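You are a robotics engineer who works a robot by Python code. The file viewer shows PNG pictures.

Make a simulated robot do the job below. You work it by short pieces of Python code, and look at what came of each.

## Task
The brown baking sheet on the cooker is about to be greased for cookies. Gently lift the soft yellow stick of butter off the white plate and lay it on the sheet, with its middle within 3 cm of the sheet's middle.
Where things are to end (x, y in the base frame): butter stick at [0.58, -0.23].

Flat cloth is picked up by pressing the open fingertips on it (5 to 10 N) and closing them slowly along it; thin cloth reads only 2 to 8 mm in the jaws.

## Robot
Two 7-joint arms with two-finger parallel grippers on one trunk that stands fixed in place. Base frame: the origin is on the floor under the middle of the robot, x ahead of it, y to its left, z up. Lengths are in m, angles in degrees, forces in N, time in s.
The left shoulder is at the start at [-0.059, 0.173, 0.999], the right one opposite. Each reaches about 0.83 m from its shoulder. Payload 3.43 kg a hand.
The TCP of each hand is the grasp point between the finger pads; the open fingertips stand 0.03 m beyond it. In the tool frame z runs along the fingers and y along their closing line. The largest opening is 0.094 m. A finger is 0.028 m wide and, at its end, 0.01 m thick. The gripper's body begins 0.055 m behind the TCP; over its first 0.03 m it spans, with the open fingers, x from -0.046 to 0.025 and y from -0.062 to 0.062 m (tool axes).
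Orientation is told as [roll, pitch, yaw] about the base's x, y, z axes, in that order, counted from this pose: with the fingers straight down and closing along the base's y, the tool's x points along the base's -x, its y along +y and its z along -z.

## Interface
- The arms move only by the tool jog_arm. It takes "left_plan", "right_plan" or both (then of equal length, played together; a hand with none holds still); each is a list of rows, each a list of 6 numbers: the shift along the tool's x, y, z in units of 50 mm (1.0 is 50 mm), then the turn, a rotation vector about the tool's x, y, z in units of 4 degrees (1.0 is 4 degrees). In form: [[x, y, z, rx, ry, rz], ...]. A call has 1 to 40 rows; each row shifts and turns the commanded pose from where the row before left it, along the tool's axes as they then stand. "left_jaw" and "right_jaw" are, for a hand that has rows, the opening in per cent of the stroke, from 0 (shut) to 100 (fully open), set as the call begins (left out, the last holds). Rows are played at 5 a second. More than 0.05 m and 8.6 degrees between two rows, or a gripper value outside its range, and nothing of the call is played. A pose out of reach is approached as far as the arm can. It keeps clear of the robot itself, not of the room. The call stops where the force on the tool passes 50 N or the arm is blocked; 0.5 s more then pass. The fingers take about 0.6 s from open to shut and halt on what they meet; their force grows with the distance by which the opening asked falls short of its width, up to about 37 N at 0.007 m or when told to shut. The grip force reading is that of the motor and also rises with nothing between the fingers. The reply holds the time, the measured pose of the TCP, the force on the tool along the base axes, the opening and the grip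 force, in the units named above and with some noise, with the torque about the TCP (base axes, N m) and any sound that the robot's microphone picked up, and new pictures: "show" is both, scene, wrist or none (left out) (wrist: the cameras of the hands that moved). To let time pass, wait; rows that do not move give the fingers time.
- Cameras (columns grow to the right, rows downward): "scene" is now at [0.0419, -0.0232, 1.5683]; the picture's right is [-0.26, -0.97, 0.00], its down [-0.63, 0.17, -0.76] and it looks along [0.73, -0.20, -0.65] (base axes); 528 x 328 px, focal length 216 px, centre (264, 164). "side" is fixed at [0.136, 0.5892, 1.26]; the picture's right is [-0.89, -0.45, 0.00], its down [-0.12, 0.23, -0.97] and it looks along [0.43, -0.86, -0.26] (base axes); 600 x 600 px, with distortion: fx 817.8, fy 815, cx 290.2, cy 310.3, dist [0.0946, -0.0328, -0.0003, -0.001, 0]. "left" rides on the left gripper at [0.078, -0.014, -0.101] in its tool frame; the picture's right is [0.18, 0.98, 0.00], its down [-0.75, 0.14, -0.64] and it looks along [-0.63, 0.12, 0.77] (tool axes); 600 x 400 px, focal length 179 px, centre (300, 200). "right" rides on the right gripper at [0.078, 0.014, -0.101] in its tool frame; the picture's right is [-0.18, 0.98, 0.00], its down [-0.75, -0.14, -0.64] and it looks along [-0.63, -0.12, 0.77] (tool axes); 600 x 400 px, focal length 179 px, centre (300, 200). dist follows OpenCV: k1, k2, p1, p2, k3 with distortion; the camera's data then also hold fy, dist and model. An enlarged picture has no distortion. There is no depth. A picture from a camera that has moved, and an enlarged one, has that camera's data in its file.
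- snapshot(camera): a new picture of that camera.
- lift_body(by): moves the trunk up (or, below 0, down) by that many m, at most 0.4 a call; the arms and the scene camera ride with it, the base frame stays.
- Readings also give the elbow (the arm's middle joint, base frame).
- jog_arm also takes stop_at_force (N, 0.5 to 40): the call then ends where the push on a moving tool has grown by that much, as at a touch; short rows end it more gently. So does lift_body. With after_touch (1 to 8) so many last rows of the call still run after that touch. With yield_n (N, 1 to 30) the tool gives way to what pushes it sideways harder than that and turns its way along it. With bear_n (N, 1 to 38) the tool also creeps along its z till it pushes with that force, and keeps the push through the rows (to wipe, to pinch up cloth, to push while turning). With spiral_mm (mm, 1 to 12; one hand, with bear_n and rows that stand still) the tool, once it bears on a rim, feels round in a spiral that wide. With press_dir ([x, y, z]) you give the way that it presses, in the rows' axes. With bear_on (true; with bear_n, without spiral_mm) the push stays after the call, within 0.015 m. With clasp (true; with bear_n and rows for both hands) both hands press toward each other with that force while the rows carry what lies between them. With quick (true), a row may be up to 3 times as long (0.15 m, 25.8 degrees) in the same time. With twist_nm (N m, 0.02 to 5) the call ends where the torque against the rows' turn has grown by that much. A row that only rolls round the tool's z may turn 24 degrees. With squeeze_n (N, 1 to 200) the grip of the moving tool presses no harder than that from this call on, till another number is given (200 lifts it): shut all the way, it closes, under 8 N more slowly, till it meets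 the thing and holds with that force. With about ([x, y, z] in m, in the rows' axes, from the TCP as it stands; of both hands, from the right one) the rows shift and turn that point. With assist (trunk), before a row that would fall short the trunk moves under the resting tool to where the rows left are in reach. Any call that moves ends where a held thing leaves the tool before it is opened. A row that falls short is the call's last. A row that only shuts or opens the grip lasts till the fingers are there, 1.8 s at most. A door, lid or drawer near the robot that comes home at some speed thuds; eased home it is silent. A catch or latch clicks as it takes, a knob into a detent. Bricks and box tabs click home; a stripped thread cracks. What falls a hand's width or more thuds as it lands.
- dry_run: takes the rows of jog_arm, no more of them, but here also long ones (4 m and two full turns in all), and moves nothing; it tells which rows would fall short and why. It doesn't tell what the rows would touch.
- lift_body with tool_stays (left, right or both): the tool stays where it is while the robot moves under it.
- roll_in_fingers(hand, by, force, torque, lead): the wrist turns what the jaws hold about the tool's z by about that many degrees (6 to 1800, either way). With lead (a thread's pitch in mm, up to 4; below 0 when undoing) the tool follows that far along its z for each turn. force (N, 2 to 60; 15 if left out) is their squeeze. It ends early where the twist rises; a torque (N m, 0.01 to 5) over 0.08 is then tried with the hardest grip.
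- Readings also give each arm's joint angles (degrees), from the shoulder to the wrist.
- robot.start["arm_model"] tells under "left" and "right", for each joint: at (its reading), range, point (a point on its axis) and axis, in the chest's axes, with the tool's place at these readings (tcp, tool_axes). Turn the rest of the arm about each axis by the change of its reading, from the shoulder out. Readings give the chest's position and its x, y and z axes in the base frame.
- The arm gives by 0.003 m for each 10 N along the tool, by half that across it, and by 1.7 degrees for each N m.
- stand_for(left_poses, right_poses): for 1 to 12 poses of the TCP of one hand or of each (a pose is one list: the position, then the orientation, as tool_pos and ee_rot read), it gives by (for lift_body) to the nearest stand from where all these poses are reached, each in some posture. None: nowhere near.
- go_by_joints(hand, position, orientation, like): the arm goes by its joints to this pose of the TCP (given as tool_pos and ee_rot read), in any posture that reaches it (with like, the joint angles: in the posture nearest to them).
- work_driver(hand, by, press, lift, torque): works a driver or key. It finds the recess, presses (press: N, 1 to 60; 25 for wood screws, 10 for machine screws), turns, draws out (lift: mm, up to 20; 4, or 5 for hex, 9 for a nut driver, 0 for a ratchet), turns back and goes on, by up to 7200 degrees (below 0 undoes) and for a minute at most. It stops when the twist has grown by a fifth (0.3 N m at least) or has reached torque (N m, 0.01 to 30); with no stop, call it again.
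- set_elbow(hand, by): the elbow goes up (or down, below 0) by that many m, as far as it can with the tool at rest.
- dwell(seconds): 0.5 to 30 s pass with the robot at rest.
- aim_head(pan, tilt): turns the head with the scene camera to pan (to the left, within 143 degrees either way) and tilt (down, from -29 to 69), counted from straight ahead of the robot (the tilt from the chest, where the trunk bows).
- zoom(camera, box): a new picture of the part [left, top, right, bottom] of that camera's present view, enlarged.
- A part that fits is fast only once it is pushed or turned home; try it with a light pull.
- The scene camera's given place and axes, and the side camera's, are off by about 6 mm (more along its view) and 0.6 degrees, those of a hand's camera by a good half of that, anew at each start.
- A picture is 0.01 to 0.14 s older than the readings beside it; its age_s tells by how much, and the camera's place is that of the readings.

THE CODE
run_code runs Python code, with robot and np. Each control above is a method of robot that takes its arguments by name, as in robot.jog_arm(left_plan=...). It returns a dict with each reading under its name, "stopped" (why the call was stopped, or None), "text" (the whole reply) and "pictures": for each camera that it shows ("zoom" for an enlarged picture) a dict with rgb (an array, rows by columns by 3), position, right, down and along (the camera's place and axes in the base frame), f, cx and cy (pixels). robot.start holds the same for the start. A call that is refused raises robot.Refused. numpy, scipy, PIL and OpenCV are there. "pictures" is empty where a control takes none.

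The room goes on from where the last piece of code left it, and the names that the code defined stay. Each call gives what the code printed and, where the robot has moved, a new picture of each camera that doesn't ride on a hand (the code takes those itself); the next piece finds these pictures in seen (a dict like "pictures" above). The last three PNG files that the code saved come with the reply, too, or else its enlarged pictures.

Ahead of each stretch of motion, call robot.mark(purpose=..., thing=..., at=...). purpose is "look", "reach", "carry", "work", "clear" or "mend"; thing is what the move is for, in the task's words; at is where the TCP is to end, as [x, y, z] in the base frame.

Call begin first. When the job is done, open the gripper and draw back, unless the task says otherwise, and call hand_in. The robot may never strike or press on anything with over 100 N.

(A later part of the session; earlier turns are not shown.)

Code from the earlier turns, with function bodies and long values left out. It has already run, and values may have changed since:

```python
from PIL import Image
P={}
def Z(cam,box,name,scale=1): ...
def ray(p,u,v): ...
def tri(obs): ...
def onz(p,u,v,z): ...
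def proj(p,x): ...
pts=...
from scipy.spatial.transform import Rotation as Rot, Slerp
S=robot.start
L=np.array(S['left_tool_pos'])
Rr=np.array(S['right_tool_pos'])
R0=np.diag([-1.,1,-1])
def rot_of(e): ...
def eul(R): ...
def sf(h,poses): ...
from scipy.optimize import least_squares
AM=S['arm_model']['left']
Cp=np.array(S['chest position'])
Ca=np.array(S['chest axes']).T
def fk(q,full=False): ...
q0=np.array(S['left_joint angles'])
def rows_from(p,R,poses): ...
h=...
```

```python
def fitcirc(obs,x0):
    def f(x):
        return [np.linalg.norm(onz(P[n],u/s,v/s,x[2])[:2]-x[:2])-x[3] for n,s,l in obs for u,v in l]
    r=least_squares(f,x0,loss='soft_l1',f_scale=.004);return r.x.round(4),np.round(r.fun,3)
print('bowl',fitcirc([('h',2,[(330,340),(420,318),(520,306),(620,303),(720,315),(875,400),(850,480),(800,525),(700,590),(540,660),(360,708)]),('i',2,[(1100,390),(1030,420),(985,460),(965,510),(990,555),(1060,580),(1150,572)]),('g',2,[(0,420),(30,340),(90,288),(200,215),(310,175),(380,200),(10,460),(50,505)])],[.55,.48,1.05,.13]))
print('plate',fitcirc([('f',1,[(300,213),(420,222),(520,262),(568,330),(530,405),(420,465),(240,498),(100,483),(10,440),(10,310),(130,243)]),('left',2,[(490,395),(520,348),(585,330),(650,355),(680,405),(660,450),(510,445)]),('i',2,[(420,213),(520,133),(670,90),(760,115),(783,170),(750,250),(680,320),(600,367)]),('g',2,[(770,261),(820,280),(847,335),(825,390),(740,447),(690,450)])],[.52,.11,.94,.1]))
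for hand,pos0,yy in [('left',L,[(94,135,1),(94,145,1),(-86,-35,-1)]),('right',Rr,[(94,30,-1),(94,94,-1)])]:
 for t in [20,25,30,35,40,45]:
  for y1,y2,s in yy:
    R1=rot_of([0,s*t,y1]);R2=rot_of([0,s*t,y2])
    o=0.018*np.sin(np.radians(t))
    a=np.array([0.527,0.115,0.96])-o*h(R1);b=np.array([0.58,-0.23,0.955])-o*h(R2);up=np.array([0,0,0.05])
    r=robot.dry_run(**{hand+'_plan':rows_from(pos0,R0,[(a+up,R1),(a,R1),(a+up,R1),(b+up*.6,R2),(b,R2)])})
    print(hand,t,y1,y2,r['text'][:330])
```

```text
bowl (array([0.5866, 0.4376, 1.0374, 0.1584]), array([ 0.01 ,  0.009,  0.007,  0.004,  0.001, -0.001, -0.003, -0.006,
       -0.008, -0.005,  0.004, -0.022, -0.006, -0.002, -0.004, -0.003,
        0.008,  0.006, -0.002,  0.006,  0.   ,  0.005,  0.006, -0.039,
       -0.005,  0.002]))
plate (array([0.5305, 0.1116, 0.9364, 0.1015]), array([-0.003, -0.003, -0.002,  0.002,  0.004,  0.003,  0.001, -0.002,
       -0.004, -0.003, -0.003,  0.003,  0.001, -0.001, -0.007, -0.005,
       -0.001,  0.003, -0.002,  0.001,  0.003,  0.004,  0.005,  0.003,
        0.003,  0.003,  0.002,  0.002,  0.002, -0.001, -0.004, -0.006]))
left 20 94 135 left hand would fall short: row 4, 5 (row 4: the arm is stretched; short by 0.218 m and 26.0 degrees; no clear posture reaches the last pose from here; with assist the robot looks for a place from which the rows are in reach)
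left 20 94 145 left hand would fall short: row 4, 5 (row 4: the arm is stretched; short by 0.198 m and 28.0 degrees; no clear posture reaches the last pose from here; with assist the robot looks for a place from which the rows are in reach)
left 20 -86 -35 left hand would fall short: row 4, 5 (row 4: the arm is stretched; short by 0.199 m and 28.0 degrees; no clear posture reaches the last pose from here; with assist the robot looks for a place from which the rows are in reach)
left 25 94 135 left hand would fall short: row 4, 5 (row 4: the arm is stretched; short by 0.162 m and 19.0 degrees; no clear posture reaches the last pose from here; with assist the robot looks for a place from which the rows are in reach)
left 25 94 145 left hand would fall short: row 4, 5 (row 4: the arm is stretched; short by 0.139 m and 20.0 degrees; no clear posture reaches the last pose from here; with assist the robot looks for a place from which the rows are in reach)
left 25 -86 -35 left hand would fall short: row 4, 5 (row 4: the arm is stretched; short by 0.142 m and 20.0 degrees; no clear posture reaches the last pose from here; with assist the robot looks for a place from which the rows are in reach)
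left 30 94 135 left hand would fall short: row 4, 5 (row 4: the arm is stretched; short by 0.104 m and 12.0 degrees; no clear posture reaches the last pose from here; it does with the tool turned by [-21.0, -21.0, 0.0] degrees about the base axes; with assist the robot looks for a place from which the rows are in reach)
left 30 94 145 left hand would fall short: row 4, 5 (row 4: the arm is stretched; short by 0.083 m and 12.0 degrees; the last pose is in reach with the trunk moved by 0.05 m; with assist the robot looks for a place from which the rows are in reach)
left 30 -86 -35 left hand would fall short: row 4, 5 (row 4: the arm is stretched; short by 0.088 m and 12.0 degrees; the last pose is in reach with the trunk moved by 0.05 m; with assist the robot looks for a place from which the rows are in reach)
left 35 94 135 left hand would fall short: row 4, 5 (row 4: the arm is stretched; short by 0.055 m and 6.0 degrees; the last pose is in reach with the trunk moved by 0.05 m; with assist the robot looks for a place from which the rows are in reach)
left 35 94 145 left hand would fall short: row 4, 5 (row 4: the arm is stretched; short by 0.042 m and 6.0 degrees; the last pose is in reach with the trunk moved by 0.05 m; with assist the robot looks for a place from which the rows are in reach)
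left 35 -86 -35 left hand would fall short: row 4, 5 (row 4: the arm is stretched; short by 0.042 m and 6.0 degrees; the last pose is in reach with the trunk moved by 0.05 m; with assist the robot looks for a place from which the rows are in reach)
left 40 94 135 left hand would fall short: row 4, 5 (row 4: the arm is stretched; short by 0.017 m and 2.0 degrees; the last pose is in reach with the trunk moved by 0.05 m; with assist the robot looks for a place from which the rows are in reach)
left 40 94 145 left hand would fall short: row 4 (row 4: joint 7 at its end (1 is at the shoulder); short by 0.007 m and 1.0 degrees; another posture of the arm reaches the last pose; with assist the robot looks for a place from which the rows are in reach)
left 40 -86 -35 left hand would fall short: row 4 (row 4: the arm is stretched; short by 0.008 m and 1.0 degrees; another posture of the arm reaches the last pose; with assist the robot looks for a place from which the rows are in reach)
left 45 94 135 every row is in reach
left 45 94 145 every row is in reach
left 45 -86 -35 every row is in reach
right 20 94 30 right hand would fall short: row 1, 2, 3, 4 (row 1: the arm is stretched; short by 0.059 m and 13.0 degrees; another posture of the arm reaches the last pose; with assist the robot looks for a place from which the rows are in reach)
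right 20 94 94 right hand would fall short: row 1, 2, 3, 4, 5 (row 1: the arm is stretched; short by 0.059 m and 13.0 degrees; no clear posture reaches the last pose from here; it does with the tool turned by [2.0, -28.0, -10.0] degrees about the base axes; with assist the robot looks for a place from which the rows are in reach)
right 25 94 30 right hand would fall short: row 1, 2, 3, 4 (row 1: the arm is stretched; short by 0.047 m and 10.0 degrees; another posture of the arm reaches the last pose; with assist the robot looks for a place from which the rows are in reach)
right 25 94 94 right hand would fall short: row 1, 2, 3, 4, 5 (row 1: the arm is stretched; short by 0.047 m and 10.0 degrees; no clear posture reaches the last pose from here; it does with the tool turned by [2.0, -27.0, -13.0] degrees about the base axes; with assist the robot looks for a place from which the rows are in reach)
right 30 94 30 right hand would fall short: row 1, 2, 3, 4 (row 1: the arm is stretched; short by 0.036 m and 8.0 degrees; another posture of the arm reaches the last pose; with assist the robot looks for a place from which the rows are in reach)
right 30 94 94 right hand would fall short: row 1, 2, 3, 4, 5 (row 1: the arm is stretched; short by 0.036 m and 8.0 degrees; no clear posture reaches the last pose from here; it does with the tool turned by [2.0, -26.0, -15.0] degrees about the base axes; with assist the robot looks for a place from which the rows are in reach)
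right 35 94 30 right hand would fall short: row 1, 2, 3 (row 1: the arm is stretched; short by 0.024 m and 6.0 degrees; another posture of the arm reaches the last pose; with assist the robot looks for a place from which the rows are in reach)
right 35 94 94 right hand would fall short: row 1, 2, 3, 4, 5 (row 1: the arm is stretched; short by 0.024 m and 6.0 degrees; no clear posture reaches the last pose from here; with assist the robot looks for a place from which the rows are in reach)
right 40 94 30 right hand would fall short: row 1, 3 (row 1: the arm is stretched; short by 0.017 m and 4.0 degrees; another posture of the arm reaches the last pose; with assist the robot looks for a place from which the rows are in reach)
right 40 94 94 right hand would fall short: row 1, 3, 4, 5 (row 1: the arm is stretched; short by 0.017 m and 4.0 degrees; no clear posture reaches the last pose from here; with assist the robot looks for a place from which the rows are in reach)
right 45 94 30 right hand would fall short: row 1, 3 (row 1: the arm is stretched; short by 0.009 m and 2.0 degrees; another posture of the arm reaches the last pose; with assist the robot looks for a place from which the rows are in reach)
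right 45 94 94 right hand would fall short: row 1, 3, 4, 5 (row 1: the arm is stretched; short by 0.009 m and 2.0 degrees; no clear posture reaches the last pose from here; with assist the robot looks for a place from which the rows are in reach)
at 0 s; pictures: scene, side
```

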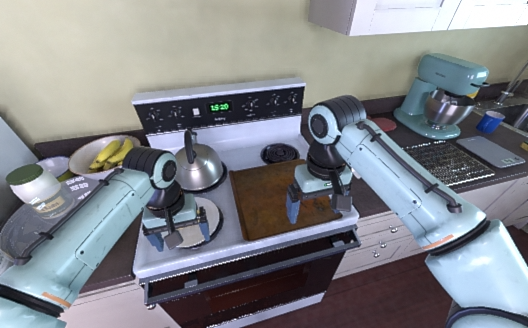

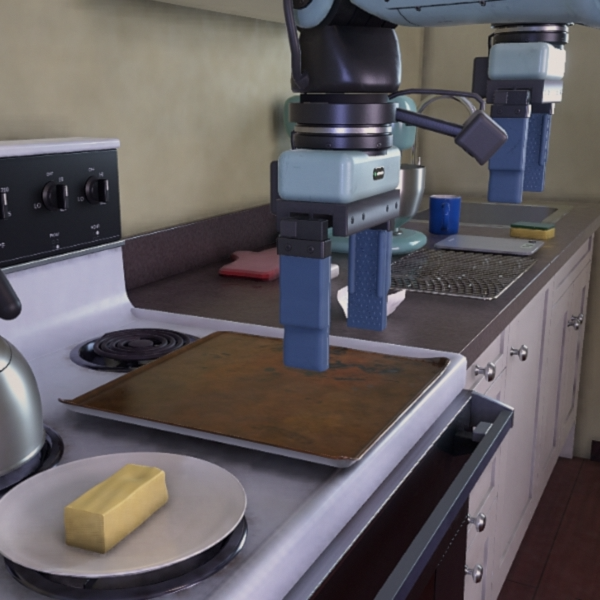

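```python
def probe(w,R):
    p=np.array(w)+0.205*R[:,2]
    t=robot.dry_run(left_plan=rows_from(L,R0,[(p,R)]))['text']
    return t
import re
for z,e in [(1.0,[0,-60,0]),(1.13,[0,-40,0]),(1.3,[0,-60,0])]:
    for x in np.arange(0.50,0.66,0.01):
        t=probe([x,0.173,z],rot_of(e))
        m=re.search(r'trunk moved by (\S+)',t)
        print(z,round(x,3),'ok' if t.startswith('every') else (m.group(0) if m else ('other' if 'another' in t else 'no')),end=' | ')
    print()
Z('right',[520,170,600,270],'j',2);Z('left',[400,200,550,300],'k',2);Z('scene',[0,165,130,265],'l',2)
```

```text
1.0 0.5 ok | 1.0 0.51 ok | 1.0 0.52 ok | 1.0 0.53 ok | 1.0 0.54 ok | 1.0 0.55 ok | 1.0 0.56 ok | 1.0 0.57 trunk moved by 0.05 | 1.0 0.58 trunk moved by 0.05 | 1.0 0.59 trunk moved by 0.05 | 1.0 0.6 no | 1.0 0.61 no | 1.0 0.62 no | 1.0 0.63 no | 1.0 0.64 no | 1.0 0.65 no | 1.0 0.66 no | 
1.13 0.5 ok | 1.13 0.51 ok | 1.13 0.52 ok | 1.13 0.53 ok | 1.13 0.54 ok | 1.13 0.55 ok | 1.13 0.56 trunk moved by 0.05 | 1.13 0.57 trunk moved by 0.05 | 1.13 0.58 trunk moved by 0.05 | 1.13 0.59 trunk moved by 0.05 | 1.13 0.6 no | 1.13 0.61 no | 1.13 0.62 no | 1.13 0.63 no | 1.13 0.64 no | 1.13 0.65 no | 1.13 0.66 no | 
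1.3 0.5 trunk moved by 0.05 | 1.3 0.51 trunk moved by 0.05 | 1.3 0.52 trunk moved by 0.05 | 1.3 0.53 trunk moved by 0.05 | 1.3 0.54 trunk moved by 0.05 | 1.3 0.55 no | 1.3 0.56 no | 1.3 0.57 no | 1.3 0.58 no | 1.3 0.59 no | 1.3 0.6 no | 1.3 0.61 no | 1.3 0.62 no | 1.3 0.63 no | 1.3 0.64 no | 1.3 0.65 no | 1.3 0.66 no | 
j {'position': array([ 0.2213, -0.1926,  1.2944]), 'right': array([0.1848, 0.9828, 0.001 ]), 'down': array([ 0.7535, -0.1423,  0.6419]), 'along': array([ 0.631 , -0.1178, -0.7667]), 'f': 716.9, 'cx': -600.0, 'cy': 120.0, 'age_s': 0.03} (400, 600, 3)
k {'position': array([0.2752, 0.0753, 1.2212]), 'right': array([-0.184 ,  0.9829,  0.0014]), 'down': array([0.7534, 0.1401, 0.6425]), 'along': array([ 0.6314,  0.1193, -0.7663]), 'f': 716.9, 'cx': -400.0, 'cy': 0.0, 'age_s': 0.043} (400, 600, 3)
l {'position': array([ 0.0419, -0.0232,  1.5683]), 'right': array([-0.2609, -0.9654,  0.    ]), 'down': array([-0.6291,  0.17  , -0.7585]), 'along': array([ 0.7322, -0.1979, -0.6517]), 'f': 708.6, 'cx': 865.9, 'cy': -3.3, 'age_s': 0.024} (328, 528, 3)
at 0 s; pictures: scene, side, j.png, k.png, l.png
```

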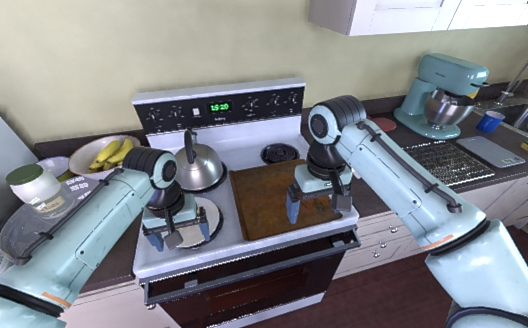

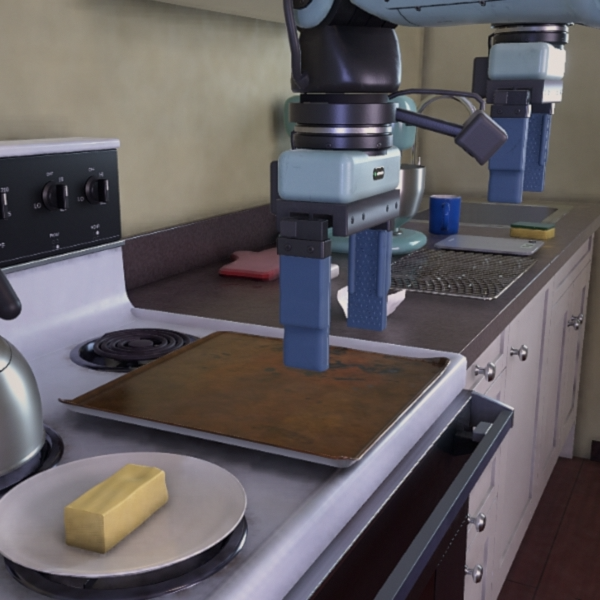

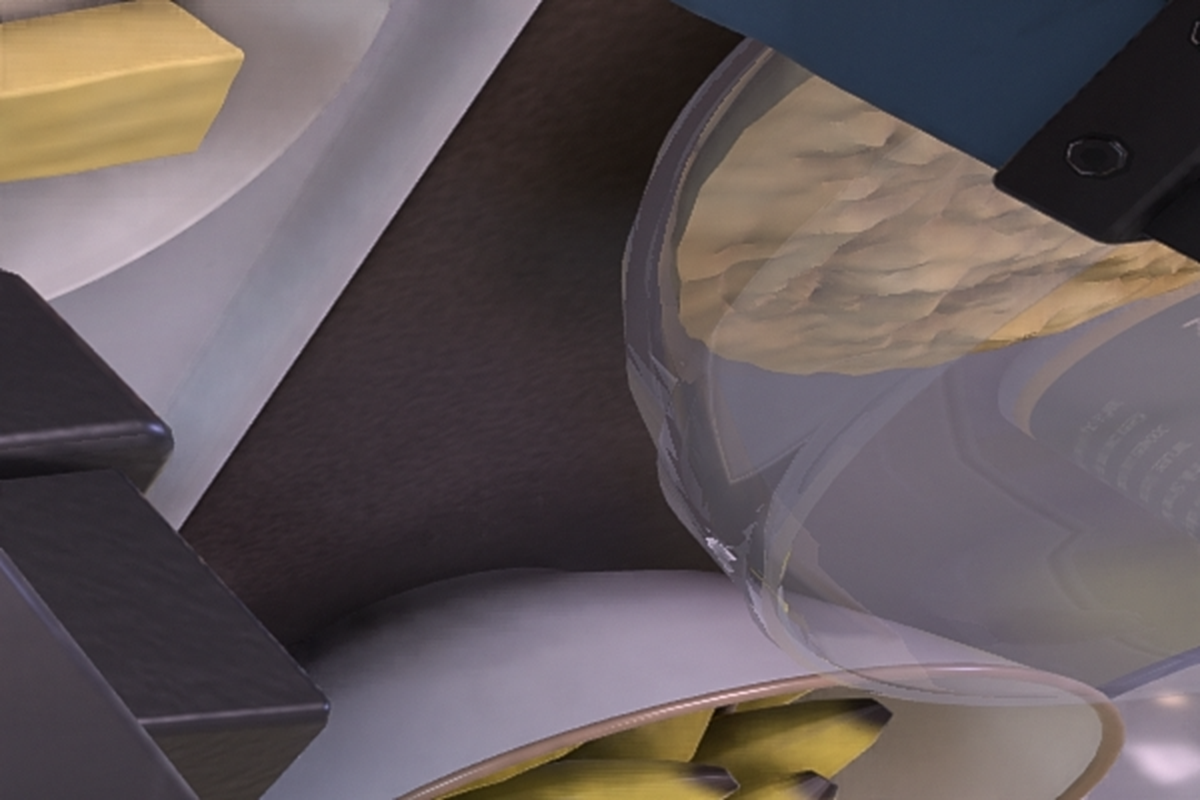

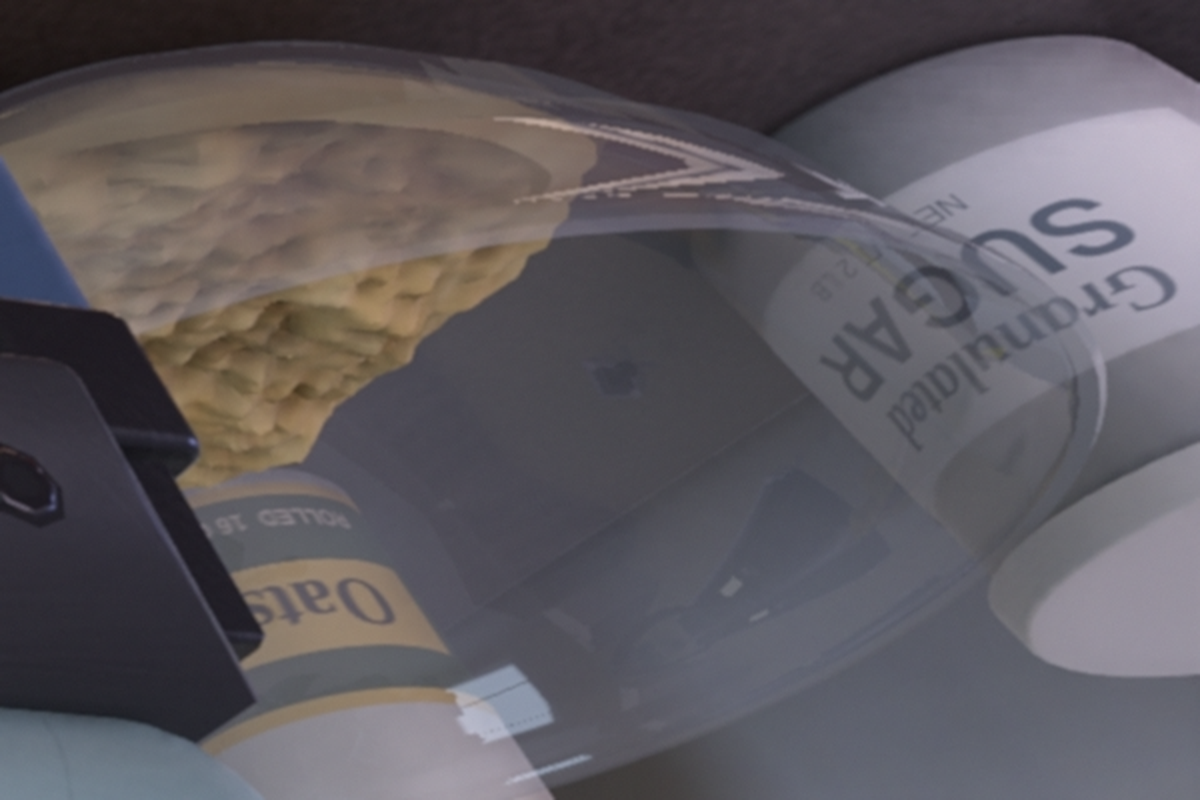

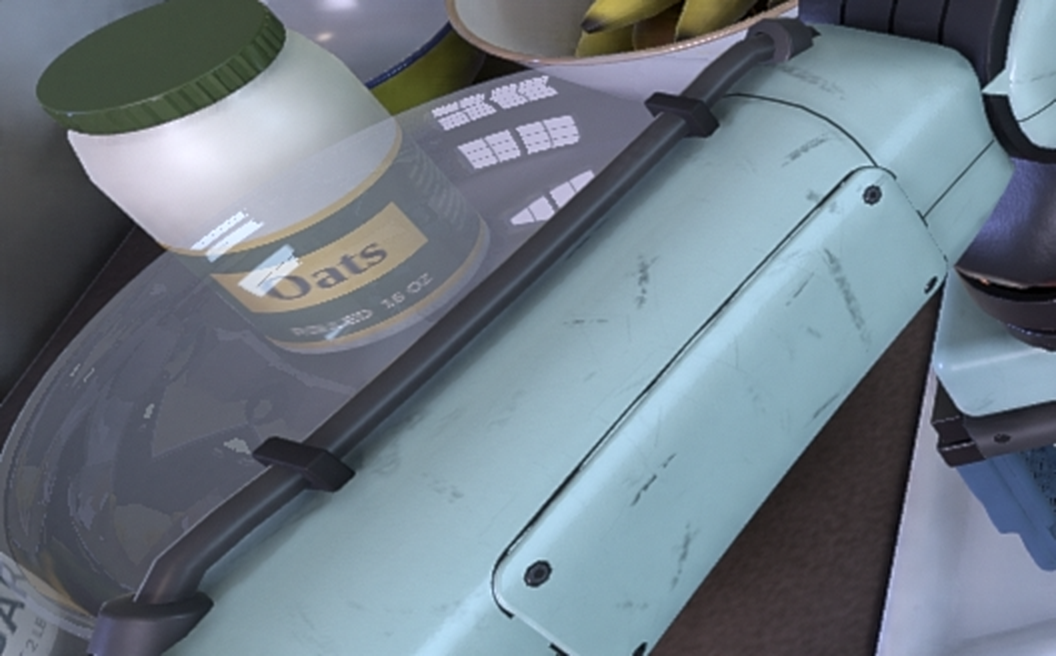

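```python
bowl=fitcirc([('k',2,[(180,322),(350,273),(530,240),(700,229),(850,238),(1100,380),(1080,470),(990,570),(860,660),(700,735),(560,790)]),('j',2,[(1150,300),(1000,345),(900,380),(820,430),(770,510),(762,590),(800,660),(900,698),(1000,700)]),('l',2,[(0,480),(40,380),(160,255),(400,115),(540,68),(650,105),(10,560),(80,635)])],[.55,.48,1.05,.13]);print(bowl)
robot.mark(purpose='reach',thing='butter stick',at=[0.526,0.123,0.962])
r=robot.lift_body(by=0.055,tool_stays='left');print(r['text'])
```

```text
(array([0.584 , 0.4348, 1.0394, 0.1574]), array([ 0.005,  0.005,  0.004,  0.003,  0.001, -0.002, -0.003, -0.005,
       -0.004, -0.004,  0.002, -0.04 , -0.019, -0.004,  0.002, -0.001,
       -0.004, -0.   ,  0.007,  0.008, -0.001,  0.001,  0.002,  0.001,
        0.004, -0.034, -0.001,  0.004]))
time: 1.7
left_tool_pos: [0.3532, 0.0892, 1.1211]
left_ee_rot: [0.0, 0.0, 0.0]
left_ft_force: [-0.2, 0.4, 0.5]
left_ft_torque: [0.0, -0.02, 0.02]
left_width: 0.0942
left_grasp_force: 0.1
left_joint angles: [-28.0, 12.4, -1.1, 95.5, -20.0, 78.1, 31.3]
left_elbow: [0.0928, 0.2333, 1.3533]
right_tool_pos: [0.2974, -0.2075, 1.251]
right_ee_rot: [0.0, -0.1, -0.1]
right_ft_force: [0.7, -1.1, 0.0]
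right_ft_torque: [-0.01, -0.01, 0.0]
right_width: 0.0939
right_grasp_force: 0.0
right_joint angles: [-3.0, -2.2, 17.4, 82.5, -20.1, 101.5, 15.8]
right_elbow: [0.0224, -0.2768, 1.3624]
trunk travel left (down, up): [-0.331, 0.005]
chest position: [-0.0539, -0.0003, 1.0591]
chest axes: [[0.9971, 0.0, -0.0761], [0.0, 1.0, 0.0], [0.0761, 0.0, 0.9971]]
head pan, tilt: [-15.1, 40.7]
at 2 s; pictures: scene, side
```

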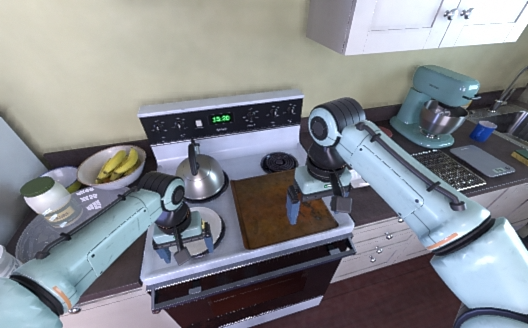

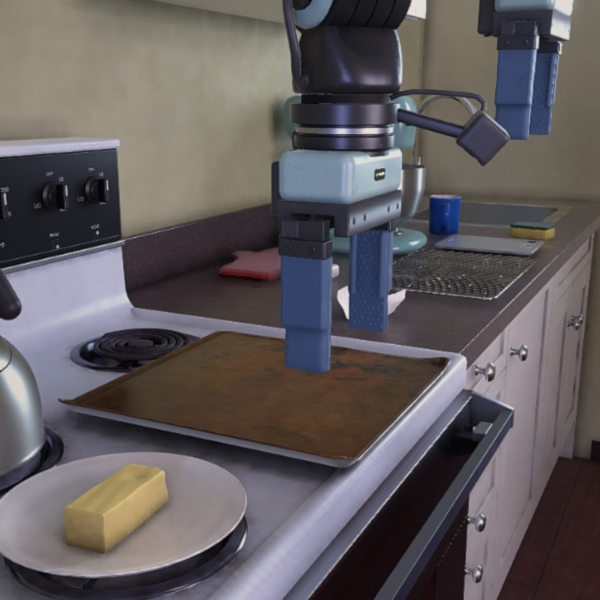

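```python
last=r
Cp=np.array(r['chest position']);Ca=np.array(r['chest axes']).T
def cur(r): return np.array(r['left_tool_pos']),rot_of(r['left_ee_rot'])
p0,Rc=cur(r)
for t in [28,30,32,35,38]:
  for y2 in [120,128,135,142]:
    R1=rot_of([0,t,94]);R2=rot_of([0,t,y2])
    a=np.array([0.527,0.115,0.962])-0.008*h(R1);b=np.array([0.58,-0.233,0.955])-0.008*h(R2);up=np.array([0,0,0.05])
    d=robot.dry_run(left_plan=rows_from(p0,Rc,[(a+up,R1),(a,R1),(a+up,R1),(b+up*.6,R2),(b,R2)]))
    print(t,y2,d['text'][:200])
```

```text
28 120 left hand would fall short: row 4, 5 (row 4: the arm is stretched; short by 0.038 m and 3.0 degrees; no clear posture reaches the last pose from here; it does with the tool turned by [-9.0, -27.0, 10.
28 128 left hand would fall short: row 4, 5 (row 4: the arm is stretched; short by 0.023 m and 2.0 degrees; no clear posture reaches the last pose from here; it does with the tool turned by [-5.0, -28.0, 10.
28 135 left hand would fall short: row 4, 5 (row 4: the arm is stretched; short by 0.016 m and 2.0 degrees; no clear posture reaches the last pose from here; it does with the tool turned by [-2.0, -28.0, 10.
28 142 left hand would fall short: row 4, 5 (row 4: joint 7 at its end (1 is at the shoulder); short by 0.012 m and 2.0 degrees; no clear posture reaches the last pose from here; it does with the tool turned
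30 120 left hand would fall short: row 4, 5 (row 4: the arm is stretched; short by 0.025 m and 2.0 degrees; no clear posture reaches the last pose from here; it does with the tool turned by [-9.0, -27.0, 11.
30 128 left hand would fall short: row 4, 5 (row 4: the arm is stretched; short by 0.012 m and 1.0 degrees; no clear posture reaches the last pose from here; it does with the tool turned by [-5.0, -28.0, 11.
30 135 left hand would fall short: row 4 (row 4: the arm is stretched; short by 0.005 m and 0.0 degrees; another posture of the arm reaches the last pose; with assist the robot looks for a place from which t
30 142 every row is in reach
32 120 left hand would fall short: row 4, 5 (row 4: the arm is stretched; short by 0.014 m and 1.0 degrees; no clear posture reaches the last pose from here; it does with the tool turned by [-9.0, -26.0, 11.
32 128 every row is in reach
32 135 every row is in reach
32 142 every row is in reach
35 120 every row is in reach
35 128 every row is in reach
35 135 every row is in reach
35 142 every row is in reach
38 120 every row is in reach
38 128 every row is in reach
38 135 every row is in reach
38 142 every row is in reach
at 2 s; pictures: scene, side
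```

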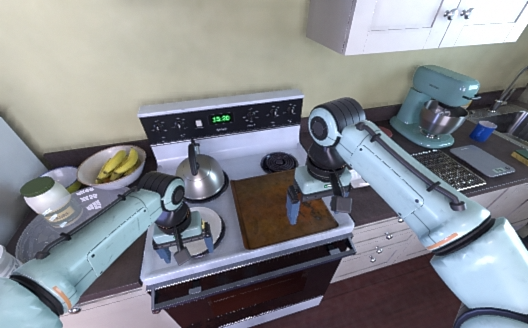

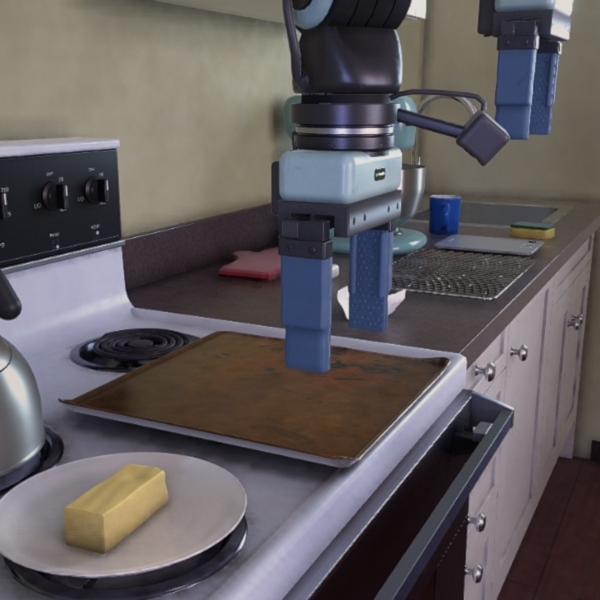

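```python
from math import comb
def bez(cp,s):
    n=len(cp)-1;return sum(comb(n,i)*s**i*(1-s)**(n-i)*np.array(c) for i,c in enumerate(cp))
def path(cp,Ra,Rb,n,r0=0,r1=1):
    sl=Slerp([0,1],Rot.from_matrix([Ra,Rb]));out=[]
    for i in range(1,n+1):
        u=i/n;s=u*u*(3-2*u);w=np.clip((u-r0)/(r1-r0),0,1);w=w*w*(3-2*w)
        out.append((bez(cp,s),sl(w).as_matrix()))
    return out
R1=rot_of([0,35,94]);a=np.array([0.527,0.115,0.962])-0.008*h(R1);pre=a+[0,0,0.05]
ps=path([p0,[0.50,0.12,1.10],pre],Rc,R1,19)
rows=rows_from(p0,Rc,ps);print(np.linalg.norm(np.array(rows)[:,3:],axis=1).max()*4)
d=robot.dry_run(left_plan=rows)['text'];print(d)
if d.startswith('every'):
    robot.mark(purpose='reach',thing='butter stick',at=[float(v) for v in a])
    r=robot.jog_arm(left_plan=rows,left_jaw=68,show='wrist');print(r['text'])
    cmd=(pre,R1);last=r
    P['l2']=r['pictures']['left'];Image.fromarray(P['l2']['rgb']).resize((1200,800),Image.LANCZOS).save('l2.png')
    Z('side',[0,360,220,580],'m',2);Z('scene',[60,150,260,275],'n',2)
```

```text
7.796854128180004
every row is in reach
time: 5.9
left_tool_pos: [0.5258, 0.1236, 1.0119]
left_ee_rot: [-0.3, 34.8, 94.0]
left_ft_force: [-0.7, 0.1, 0.2]
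left_ft_torque: [0.01, 0.04, 0.01]
left_width: 0.064
left_grasp_force: 0.2
left_joint angles: [-5.3, 40.3, -11.0, 66.0, 23.7, 70.2, 81.5]
left_elbow: [0.224, 0.2355, 1.2538]
right_tool_pos: [0.2992, -0.2068, 1.2511]
right_ee_rot: [0.0, -0.1, -0.1]
right_ft_force: [-0.3, -0.1, 0.0]
right_ft_torque: [-0.01, -0.01, -0.01]
right_width: 0.0939
right_grasp_force: 0.1
right_joint angles: [-3.0, -2.1, 17.4, 82.4, -20.1, 101.6, 15.9]
right_elbow: [0.0224, -0.2768, 1.3624]
left joints allow a turn about the tool's z of: [290.0, -100.0]
trunk travel left (down, up): [-0.331, 0.005]
chest position: [-0.0531, -0.0007, 1.0599]
chest axes: [[0.9971, 0.0, -0.0764], [0.0, 1.0, 0.0], [0.0764, 0.0, 0.9971]]
head pan, tilt: [-15.1, 40.7]
m {'position': array([0.136 , 0.5892, 1.26  ]), 'right': array([-0.8941, -0.4478,  0.    ]), 'down': array([-0.1157,  0.2309, -0.9661]), 'along': array([ 0.4326, -0.8638, -0.2583]), 'f': 2244.8, 'cx': 788.5, 'cy': -135.5, 'age_s': 0.074} (600, 600, 3)
n {'position': array([ 0.0413, -0.0233,  1.627 ]), 'right': array([-0.2607, -0.9654,  0.    ]), 'down': array([-0.6292,  0.1699, -0.7585]), 'along': array([ 0.7323, -0.1977, -0.6517]), 'f': 566.9, 'cx': 536.9, 'cy': 36.7, 'age_s': 0.047} (328, 528, 3)
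at 6 s; pictures: scene, side, l2.png, m.png, n.png
```

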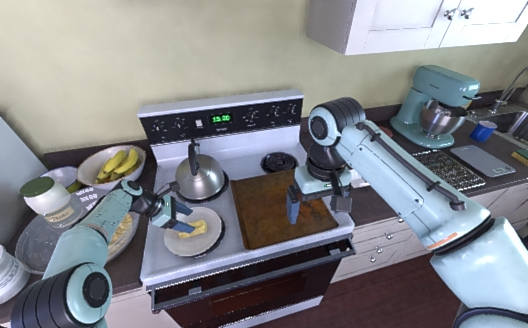

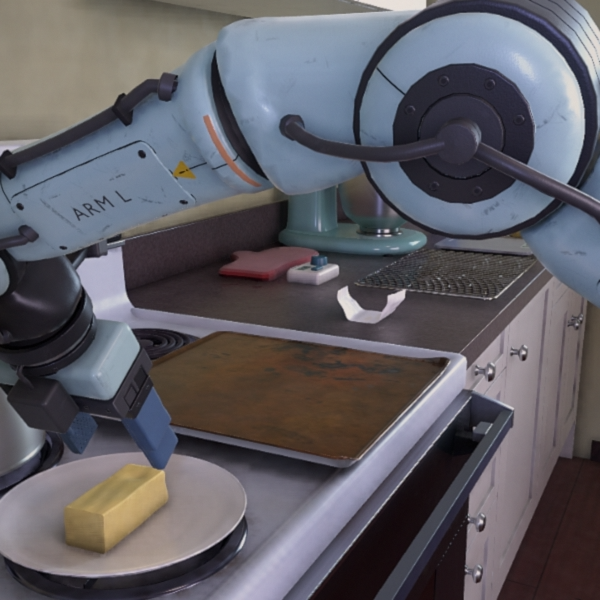

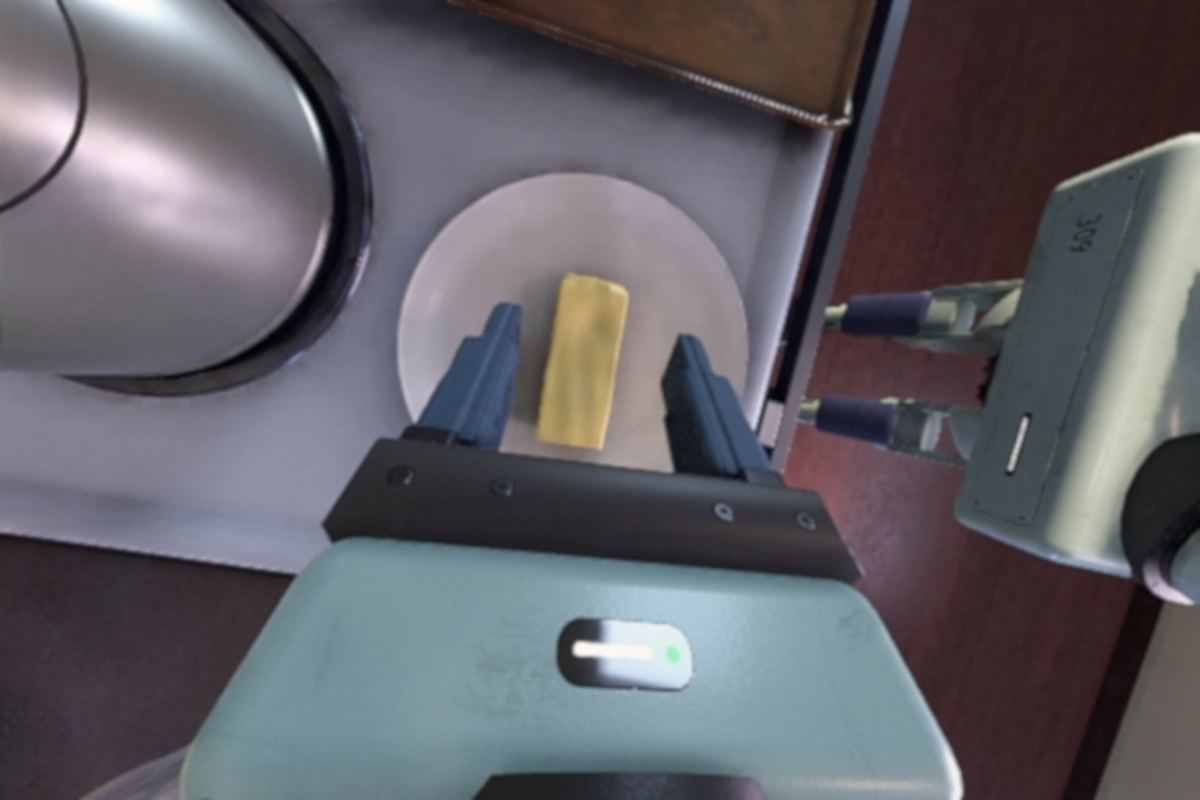

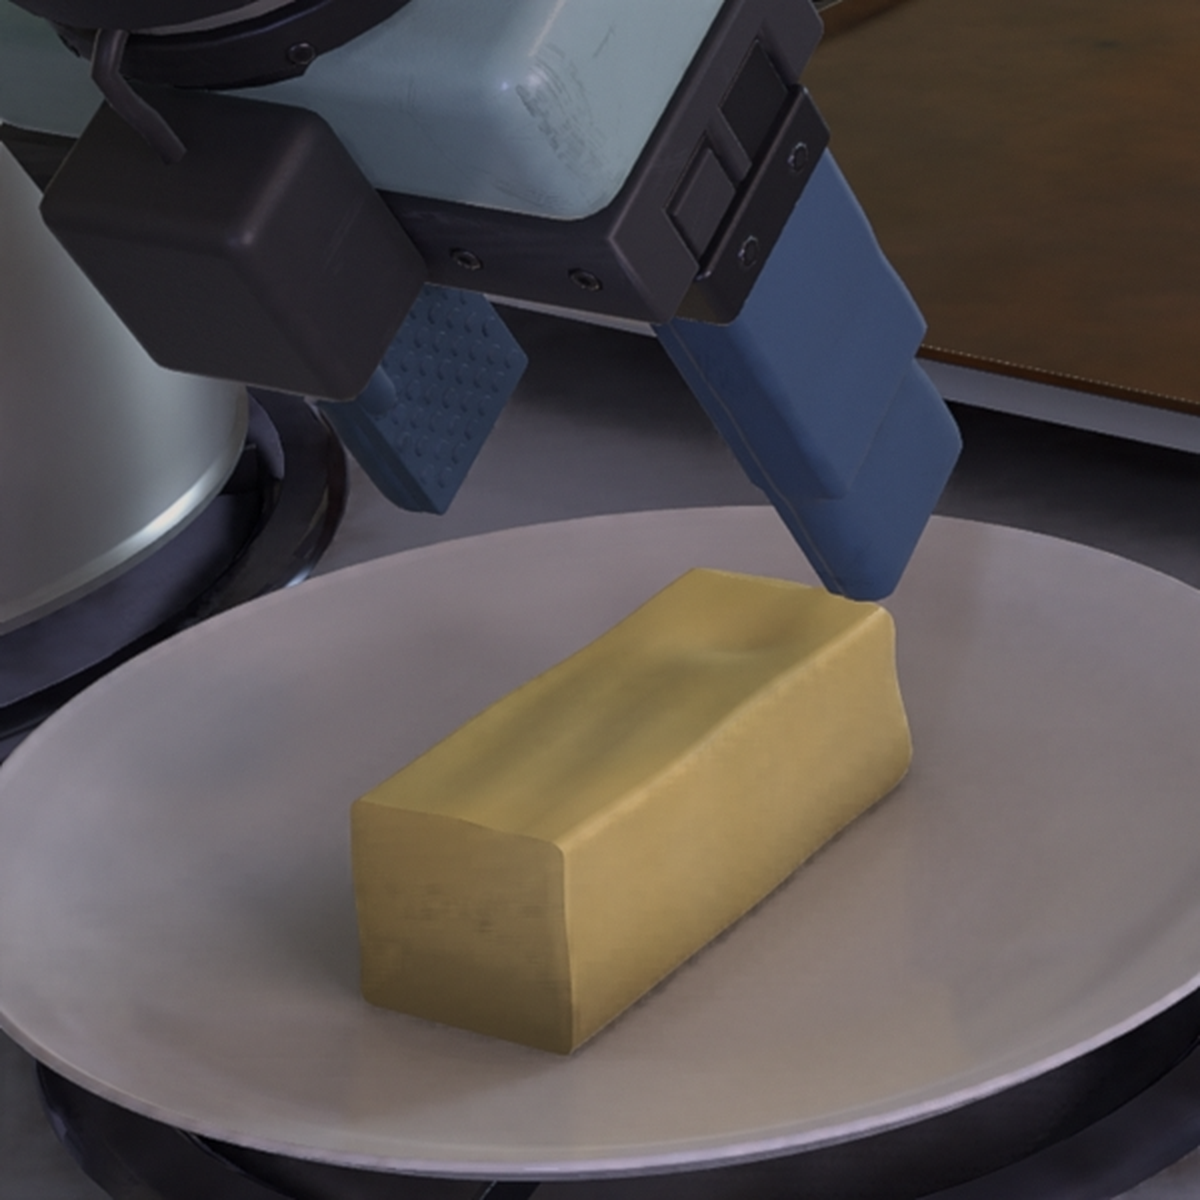

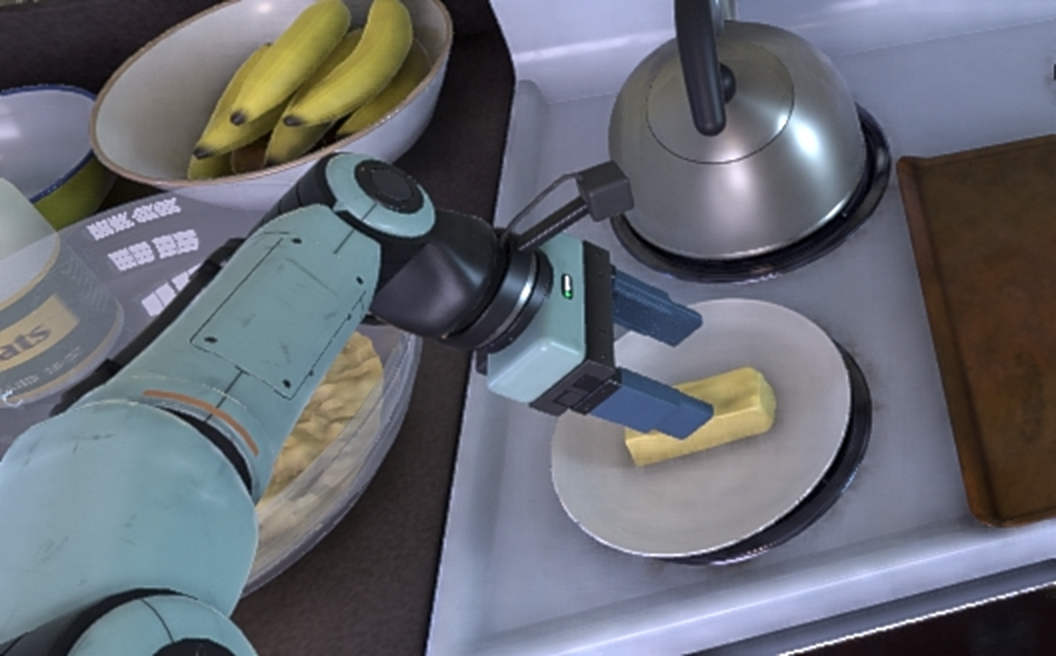

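```python
Z('left',[220,128,376,232],'o',2)
p,R=cur(r)
tips={}
for nm,t in {'far_up':(.014,-.032,.03),'far_lo':(-.014,-.032,.03),'near_up':(.014,.032,.03),'near_lo':(-.014,.032,.03),'near_up_o':(.014,.042,.03),'near_lo_o':(-.014,.042,.03)}.items():
    x=p+R@np.array(t);tips[nm]=x
    print(nm,x.round(4),[np.round(np.array(proj(P[c],x))*2) for c in ['m','o','n']])
```

```text
o {'position': array([0.5407, 0.1195, 1.1378]), 'right': array([-0.9698, -0.222 ,  0.1015]), 'down': array([-0.2126,  0.9725,  0.0952]), 'along': array([-0.1198,  0.0708, -0.9902]), 'f': 689.4, 'cx': 307.7, 'cy': 276.9, 'age_s': 0.032} (400, 600, 3)
far_up [0.5599 0.0974 0.9954] [array([524., 346.]), array([333., 160.]), array([702., 329.])]
far_lo [0.5583 0.1203 0.9794] [array([437., 504.]), array([319., 393.]), array([672., 353.])]
near_up [0.496  0.0927 0.9951] [array([892., 414.]), array([947., 267.]), array([712., 408.])]
near_lo [0.4944 0.1157 0.9791] [array([812., 579.]), array([867., 477.]), array([680., 432.])]
near_up_o [0.4861 0.092  0.9951] [array([952., 425.]), array([1037.,  283.]), array([713., 421.])]
near_lo_o [0.4845 0.1149 0.9791] [array([873., 591.]), array([948., 490.]), array([681., 445.])]
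at 6 s; pictures: o.png
```

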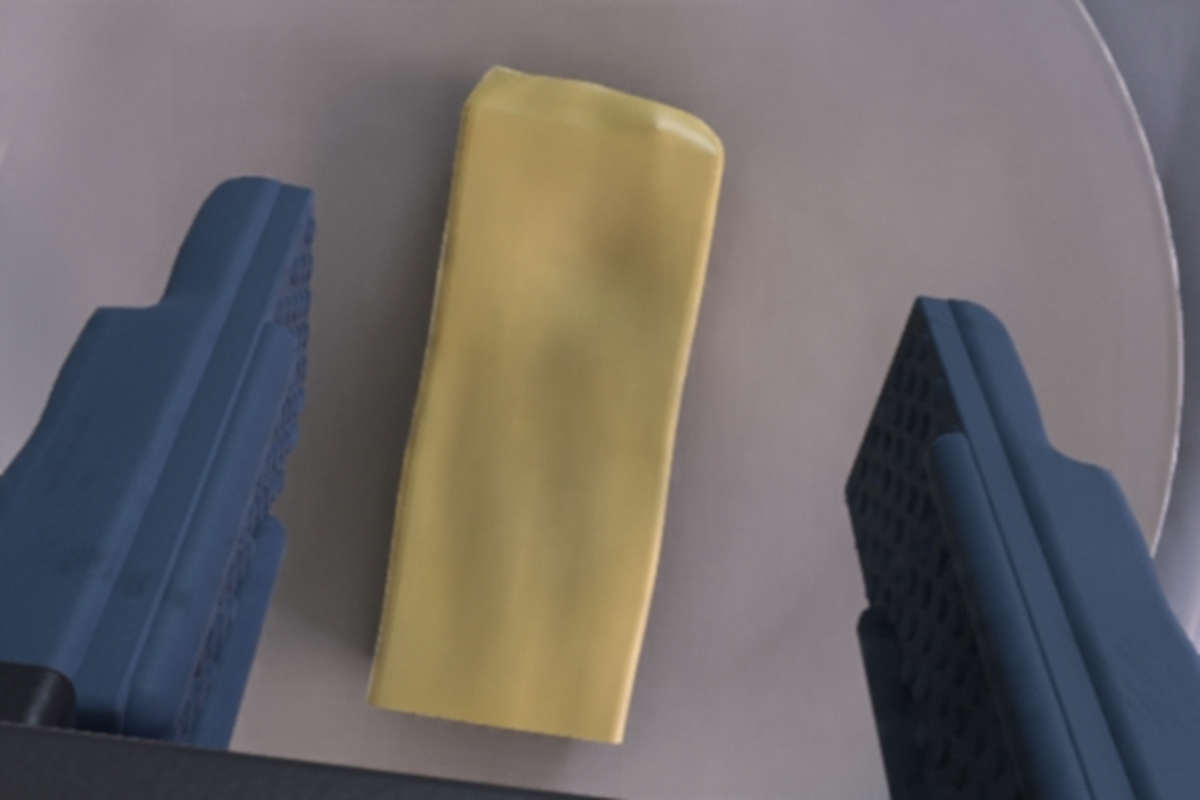

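```python
camof={'a':'side','d':'side','f':'side','m':'side','b':'left','o':'left','left':'left','l2':'left','c':'right','right':'right','i':'right','e':'scene','n':'scene','g':'scene'}
cams=['side','left','right','scene']
def corr(p,e):
    M=np.c_[p['right'],p['down'],p['along']];M2=M@Rot.from_rotvec(e[3:]).as_matrix()
    q=dict(p);q['position']=p['position']+M@e[:3];q['right'],q['down'],q['along']=M2.T;return q
known=[(tips['far_up'],'o',156,94.5),(tips['near_up'],'o',460,148.5),(tips['near_lo'],'o',423,246),(tips['far_up'],'m',264,179),(tips['far_lo'],'m',221,257),(tips['far_up'],'n',351,161),(tips['far_lo'],'n',337,173),(tips['near_up'],'n',356,202),
 (L+[.014,-.047,-.03],'d',419,201.5),(L+[-.014,-.047,-.03],'d',466.5,207),(Rr+[-.014,.047,-.03],'i',96.5,41),(Rr+[.014,.047,-.03],'i',95,110),(Rr+[-.014,.047,-.03],'e',284,254)]
free={'A':pts['A']+[('o',311,371.5)],'B':pts['B']+[('o',184,352.5),('n',312,214.5)],'C':pts['C']+[('n',318.5,232.5)],'D':pts['D']+[('o',359,77)],'E':[('a',328,128),('o',234,52)],
 'farL':[('d',25,299),('e',64,84),('n',449,79)],'nearR':[('d',558,244),('e',438,237)],'farR':[('d',243,206),('e',312,45)]}
fk_=list(free)
def res(x):
    E={c:x[6*i:6*i+6] for i,c in enumerate(cams)};X=x[24:].reshape(-1,3);o=[]
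    for c in cams:
        s=1 if c in('side','scene') else .55
        o+=list(E[c][:3]/(.004*s))+list(E[c][3:]/(np.radians(.5)*s))
    def add(pt,n,u,v,sg):
        oo,d=ray(corr(P[n],E[camof[n]]),u,v);w=pt-oo;o.extend((w-d*(w@d))/sg)
    for pt,n,u,v in known:add(pt,n,u,v,.001)
    for k,pt in zip(fk_,X):
        for n,u,v in free[k]:add(pt,n,u,v,.001 if k in 'ABC' else .003)
    return np.array(o)
s=least_squares(res,np.r_[np.zeros(24),np.concatenate([tri(free[k])[0] for k in fk_])],x_scale=.003)
E={c:s.x[6*i:6*i+6] for i,c in enumerate(cams)};X=dict(zip(fk_,s.x[24:].reshape(-1,3)))
print(s.cost,{c:e.round(4) for c,e in E.items()});print({k:v.round(4) for k,v in X.items()})
zt=(X['A'][2]+X['B'][2])/2;po=corr(P['o'],E['left'])
for nm,l in {'far':[(463,110),(445,220),(428,340),(405,460),(388,580),(369,700)],'near':[(723,160),(708,260),(688,370),(668,500),(650,610),(623,740)],'end':[(497,67),(590,82),(690,113)]}.items():
    w=np.array([onz(po,u/2,v/2,zt-.001) for u,v in l]);print(nm,w[:,:2].round(4).tolist(),w.mean(0).round(4),np.degrees(np.arctan(-np.polyfit(w[:,1],w[:,0],1)[0])).round(1))
```

```text
140.63231433552156 {'side': array([-0.0034, -0.0014,  0.0012,  0.0014,  0.0011, -0.0135]), 'left': array([ 0.0032, -0.001 ,  0.    ,  0.0061, -0.0012, -0.0045]), 'right': array([-0.0011,  0.0048,  0.0042,  0.0042, -0.0039, -0.01  ]), 'scene': array([ 0.0014,  0.0021,  0.003 , -0.0022, -0.0011,  0.0081])}
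{'A': array([0.5087, 0.1557, 0.954 ]), 'B': array([0.5404, 0.1589, 0.9509]), 'C': array([0.5099, 0.1564, 0.9232]), 'D': array([0.5151, 0.0721, 0.9501]), 'E': array([0.5477, 0.0767, 0.9537]), 'farL': array([ 0.7475, -0.0578,  0.9322]), 'nearR': array([ 0.4047, -0.4053,  0.9309]), 'farR': array([ 0.7581, -0.4161,  0.9141])}
far [[0.5486, 0.0775], [0.5478, 0.0919], [0.5466, 0.1077], [0.5461, 0.1239], [0.5449, 0.1402], [0.5439, 0.1567]] [0.5463 0.1163 0.9515] 3.4
near [[0.5136, 0.0752], [0.5125, 0.0885], [0.5117, 0.1035], [0.5103, 0.1213], [0.5093, 0.1365], [0.5088, 0.155]] [0.511  0.1133 0.9515] 3.6
end [[0.5455, 0.071], [0.5332, 0.0698], [0.5193, 0.0703]] [0.5327 0.0704 0.9515] -84.8
at 6 s; pictures: none, as the robot has not moved
```

```python
s=least_squares(res,s.x,x_scale=.003,loss='cauchy',f_scale=2)
lab=[(n,u,v) for _,n,u,v in known]+[(k,n) for k in fk_ for n,u,v in free[k]]
print([(l,round(float(e),1)) for l,e in zip(lab,np.linalg.norm(s.fun[24:].reshape(-1,3),axis=1))])
E={c:s.x[6*i:6*i+6] for i,c in enumerate(cams)};X=dict(zip(fk_,s.x[24:].reshape(-1,3)))
print(s.cost,{c:e.round(4) for c,e in E.items()});print({k:v.round(4) for k,v in X.items()})
zt=(X['A'][2]+X['B'][2])/2;po=corr(P['o'],E['left'])
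for nm,l in {'far':[(463,110),(445,220),(428,340),(405,460),(388,580),(369,700)],'near':[(723,160),(708,260),(688,370),(668,500),(650,610),(623,740)],'end':[(497,67),(590,82),(690,113)]}.items():
    w=np.array([onz(po,u/2,v/2,zt-.001) for u,v in l]);print(nm,w.mean(0).round(4),np.degrees(np.arctan(-np.polyfit(w[:,1],w[:,0],1)[0])).round(1))
print([v.round(3) for v in fk(r['left_joint angles'],True)[2]])
Z('scene',[215,155,365,255],'e2',2);Z('side',[190,300,460,480],'d2',2)
```

```text
[(('o', 156, 94.5), 0.7), (('o', 460, 148.5), 1.0), (('o', 423, 246), 0.1), (('m', 264, 179), 0.8), (('m', 221, 257), 0.7), (('n', 351, 161), 1.1), (('n', 337, 173), 1.0), (('n', 356, 202), 1.4), (('d', 419, 201.5), 1.0), (('d', 466.5, 207), 0.2), (('i', 96.5, 41), 0.7), (('i', 95, 110), 0.5), (('e', 284, 254), 0.3), (('A', 'a'), 0.1), (('A', 'b'), 0.4), (('A', 'c'), 0.3), (('A', 'o'), 0.3), (('B', 'a'), 0.4), (('B', 'b'), 0.5), (('B', 'c'), 0.4), (('B', 'o'), 1.1), (('B', 'n'), 20.6), (('C', 'a'), 0.5), (('C', 'b'), 0.6), (('C', 'c'), 0.1), (('C', 'n'), 0.3), (('D', 'a'), 0.6), (('D', 'b'), 0.4), (('D', 'c'), 1.2), (('D', 'o'), 1.0), (('E', 'a'), 0.2), (('E', 'o'), 0.2), (('farL', 'd'), 0.3), (('farL', 'e'), 0.2), (('farL', 'n'), 0.2), (('nearR', 'd'), 0.2), (('nearR', 'e'), 0.2), (('farR', 'd'), 0.4), (('farR', 'e'), 0.4)]
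30.19675537516059 {'side': array([-0.0033, -0.0023,  0.002 ,  0.0006,  0.0009, -0.0077]), 'left': array([ 0.0024, -0.0018, -0.0022, -0.0006, -0.0009, -0.0006]), 'right': array([-0.0015,  0.0052,  0.0034,  0.0019, -0.0036, -0.0071]), 'scene': array([ 0.    ,  0.0018,  0.0007, -0.0019, -0.001 , -0.0029])}
{'A': array([0.5099, 0.1558, 0.9556]), 'B': array([0.5442, 0.1585, 0.9546]), 'C': array([0.5101, 0.1562, 0.924 ]), 'D': array([0.5159, 0.072 , 0.9516]), 'E': array([0.5484, 0.077 , 0.9549]), 'farL': array([ 0.7454, -0.0562,  0.9339]), 'nearR': array([ 0.4076, -0.41  ,  0.9285]), 'farR': array([ 0.7594, -0.4158,  0.9153])}
far [0.5472 0.1168 0.9541] 3.1
near [0.512  0.1139 0.9541] 3.4
end [0.5334 0.0711 0.9541] -84.2
[array([-0.035,  0.119,  0.909]), array([-0.024,  0.173,  1.057]), array([0.044, 0.193, 1.123]), array([0.226, 0.236, 1.253]), array([0.328, 0.243, 1.252]), array([0.517, 0.24 , 1.18 ]), array([0.52 , 0.2  , 1.122])]
e2 {'position': array([ 0.0413, -0.0233,  1.627 ]), 'right': array([-0.2607, -0.9654,  0.    ]), 'down': array([-0.6292,  0.1699, -0.7585]), 'along': array([ 0.7323, -0.1977, -0.6517]), 'f': 708.6, 'cx': 178.7, 'cy': 29.5, 'age_s': 0.047} (328, 528, 3)
d2 {'position': array([0.136 , 0.5892, 1.26  ]), 'right': array([-0.8941, -0.4478,  0.    ]), 'down': array([-0.1157,  0.2309, -0.9661]), 'along': array([ 0.4326, -0.8638, -0.2583]), 'f': 1822.6, 'cx': 222.8, 'cy': 122.5, 'age_s': 0.074} (600, 600, 3)
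at 6 s; pictures: e2.png, d2.png
```

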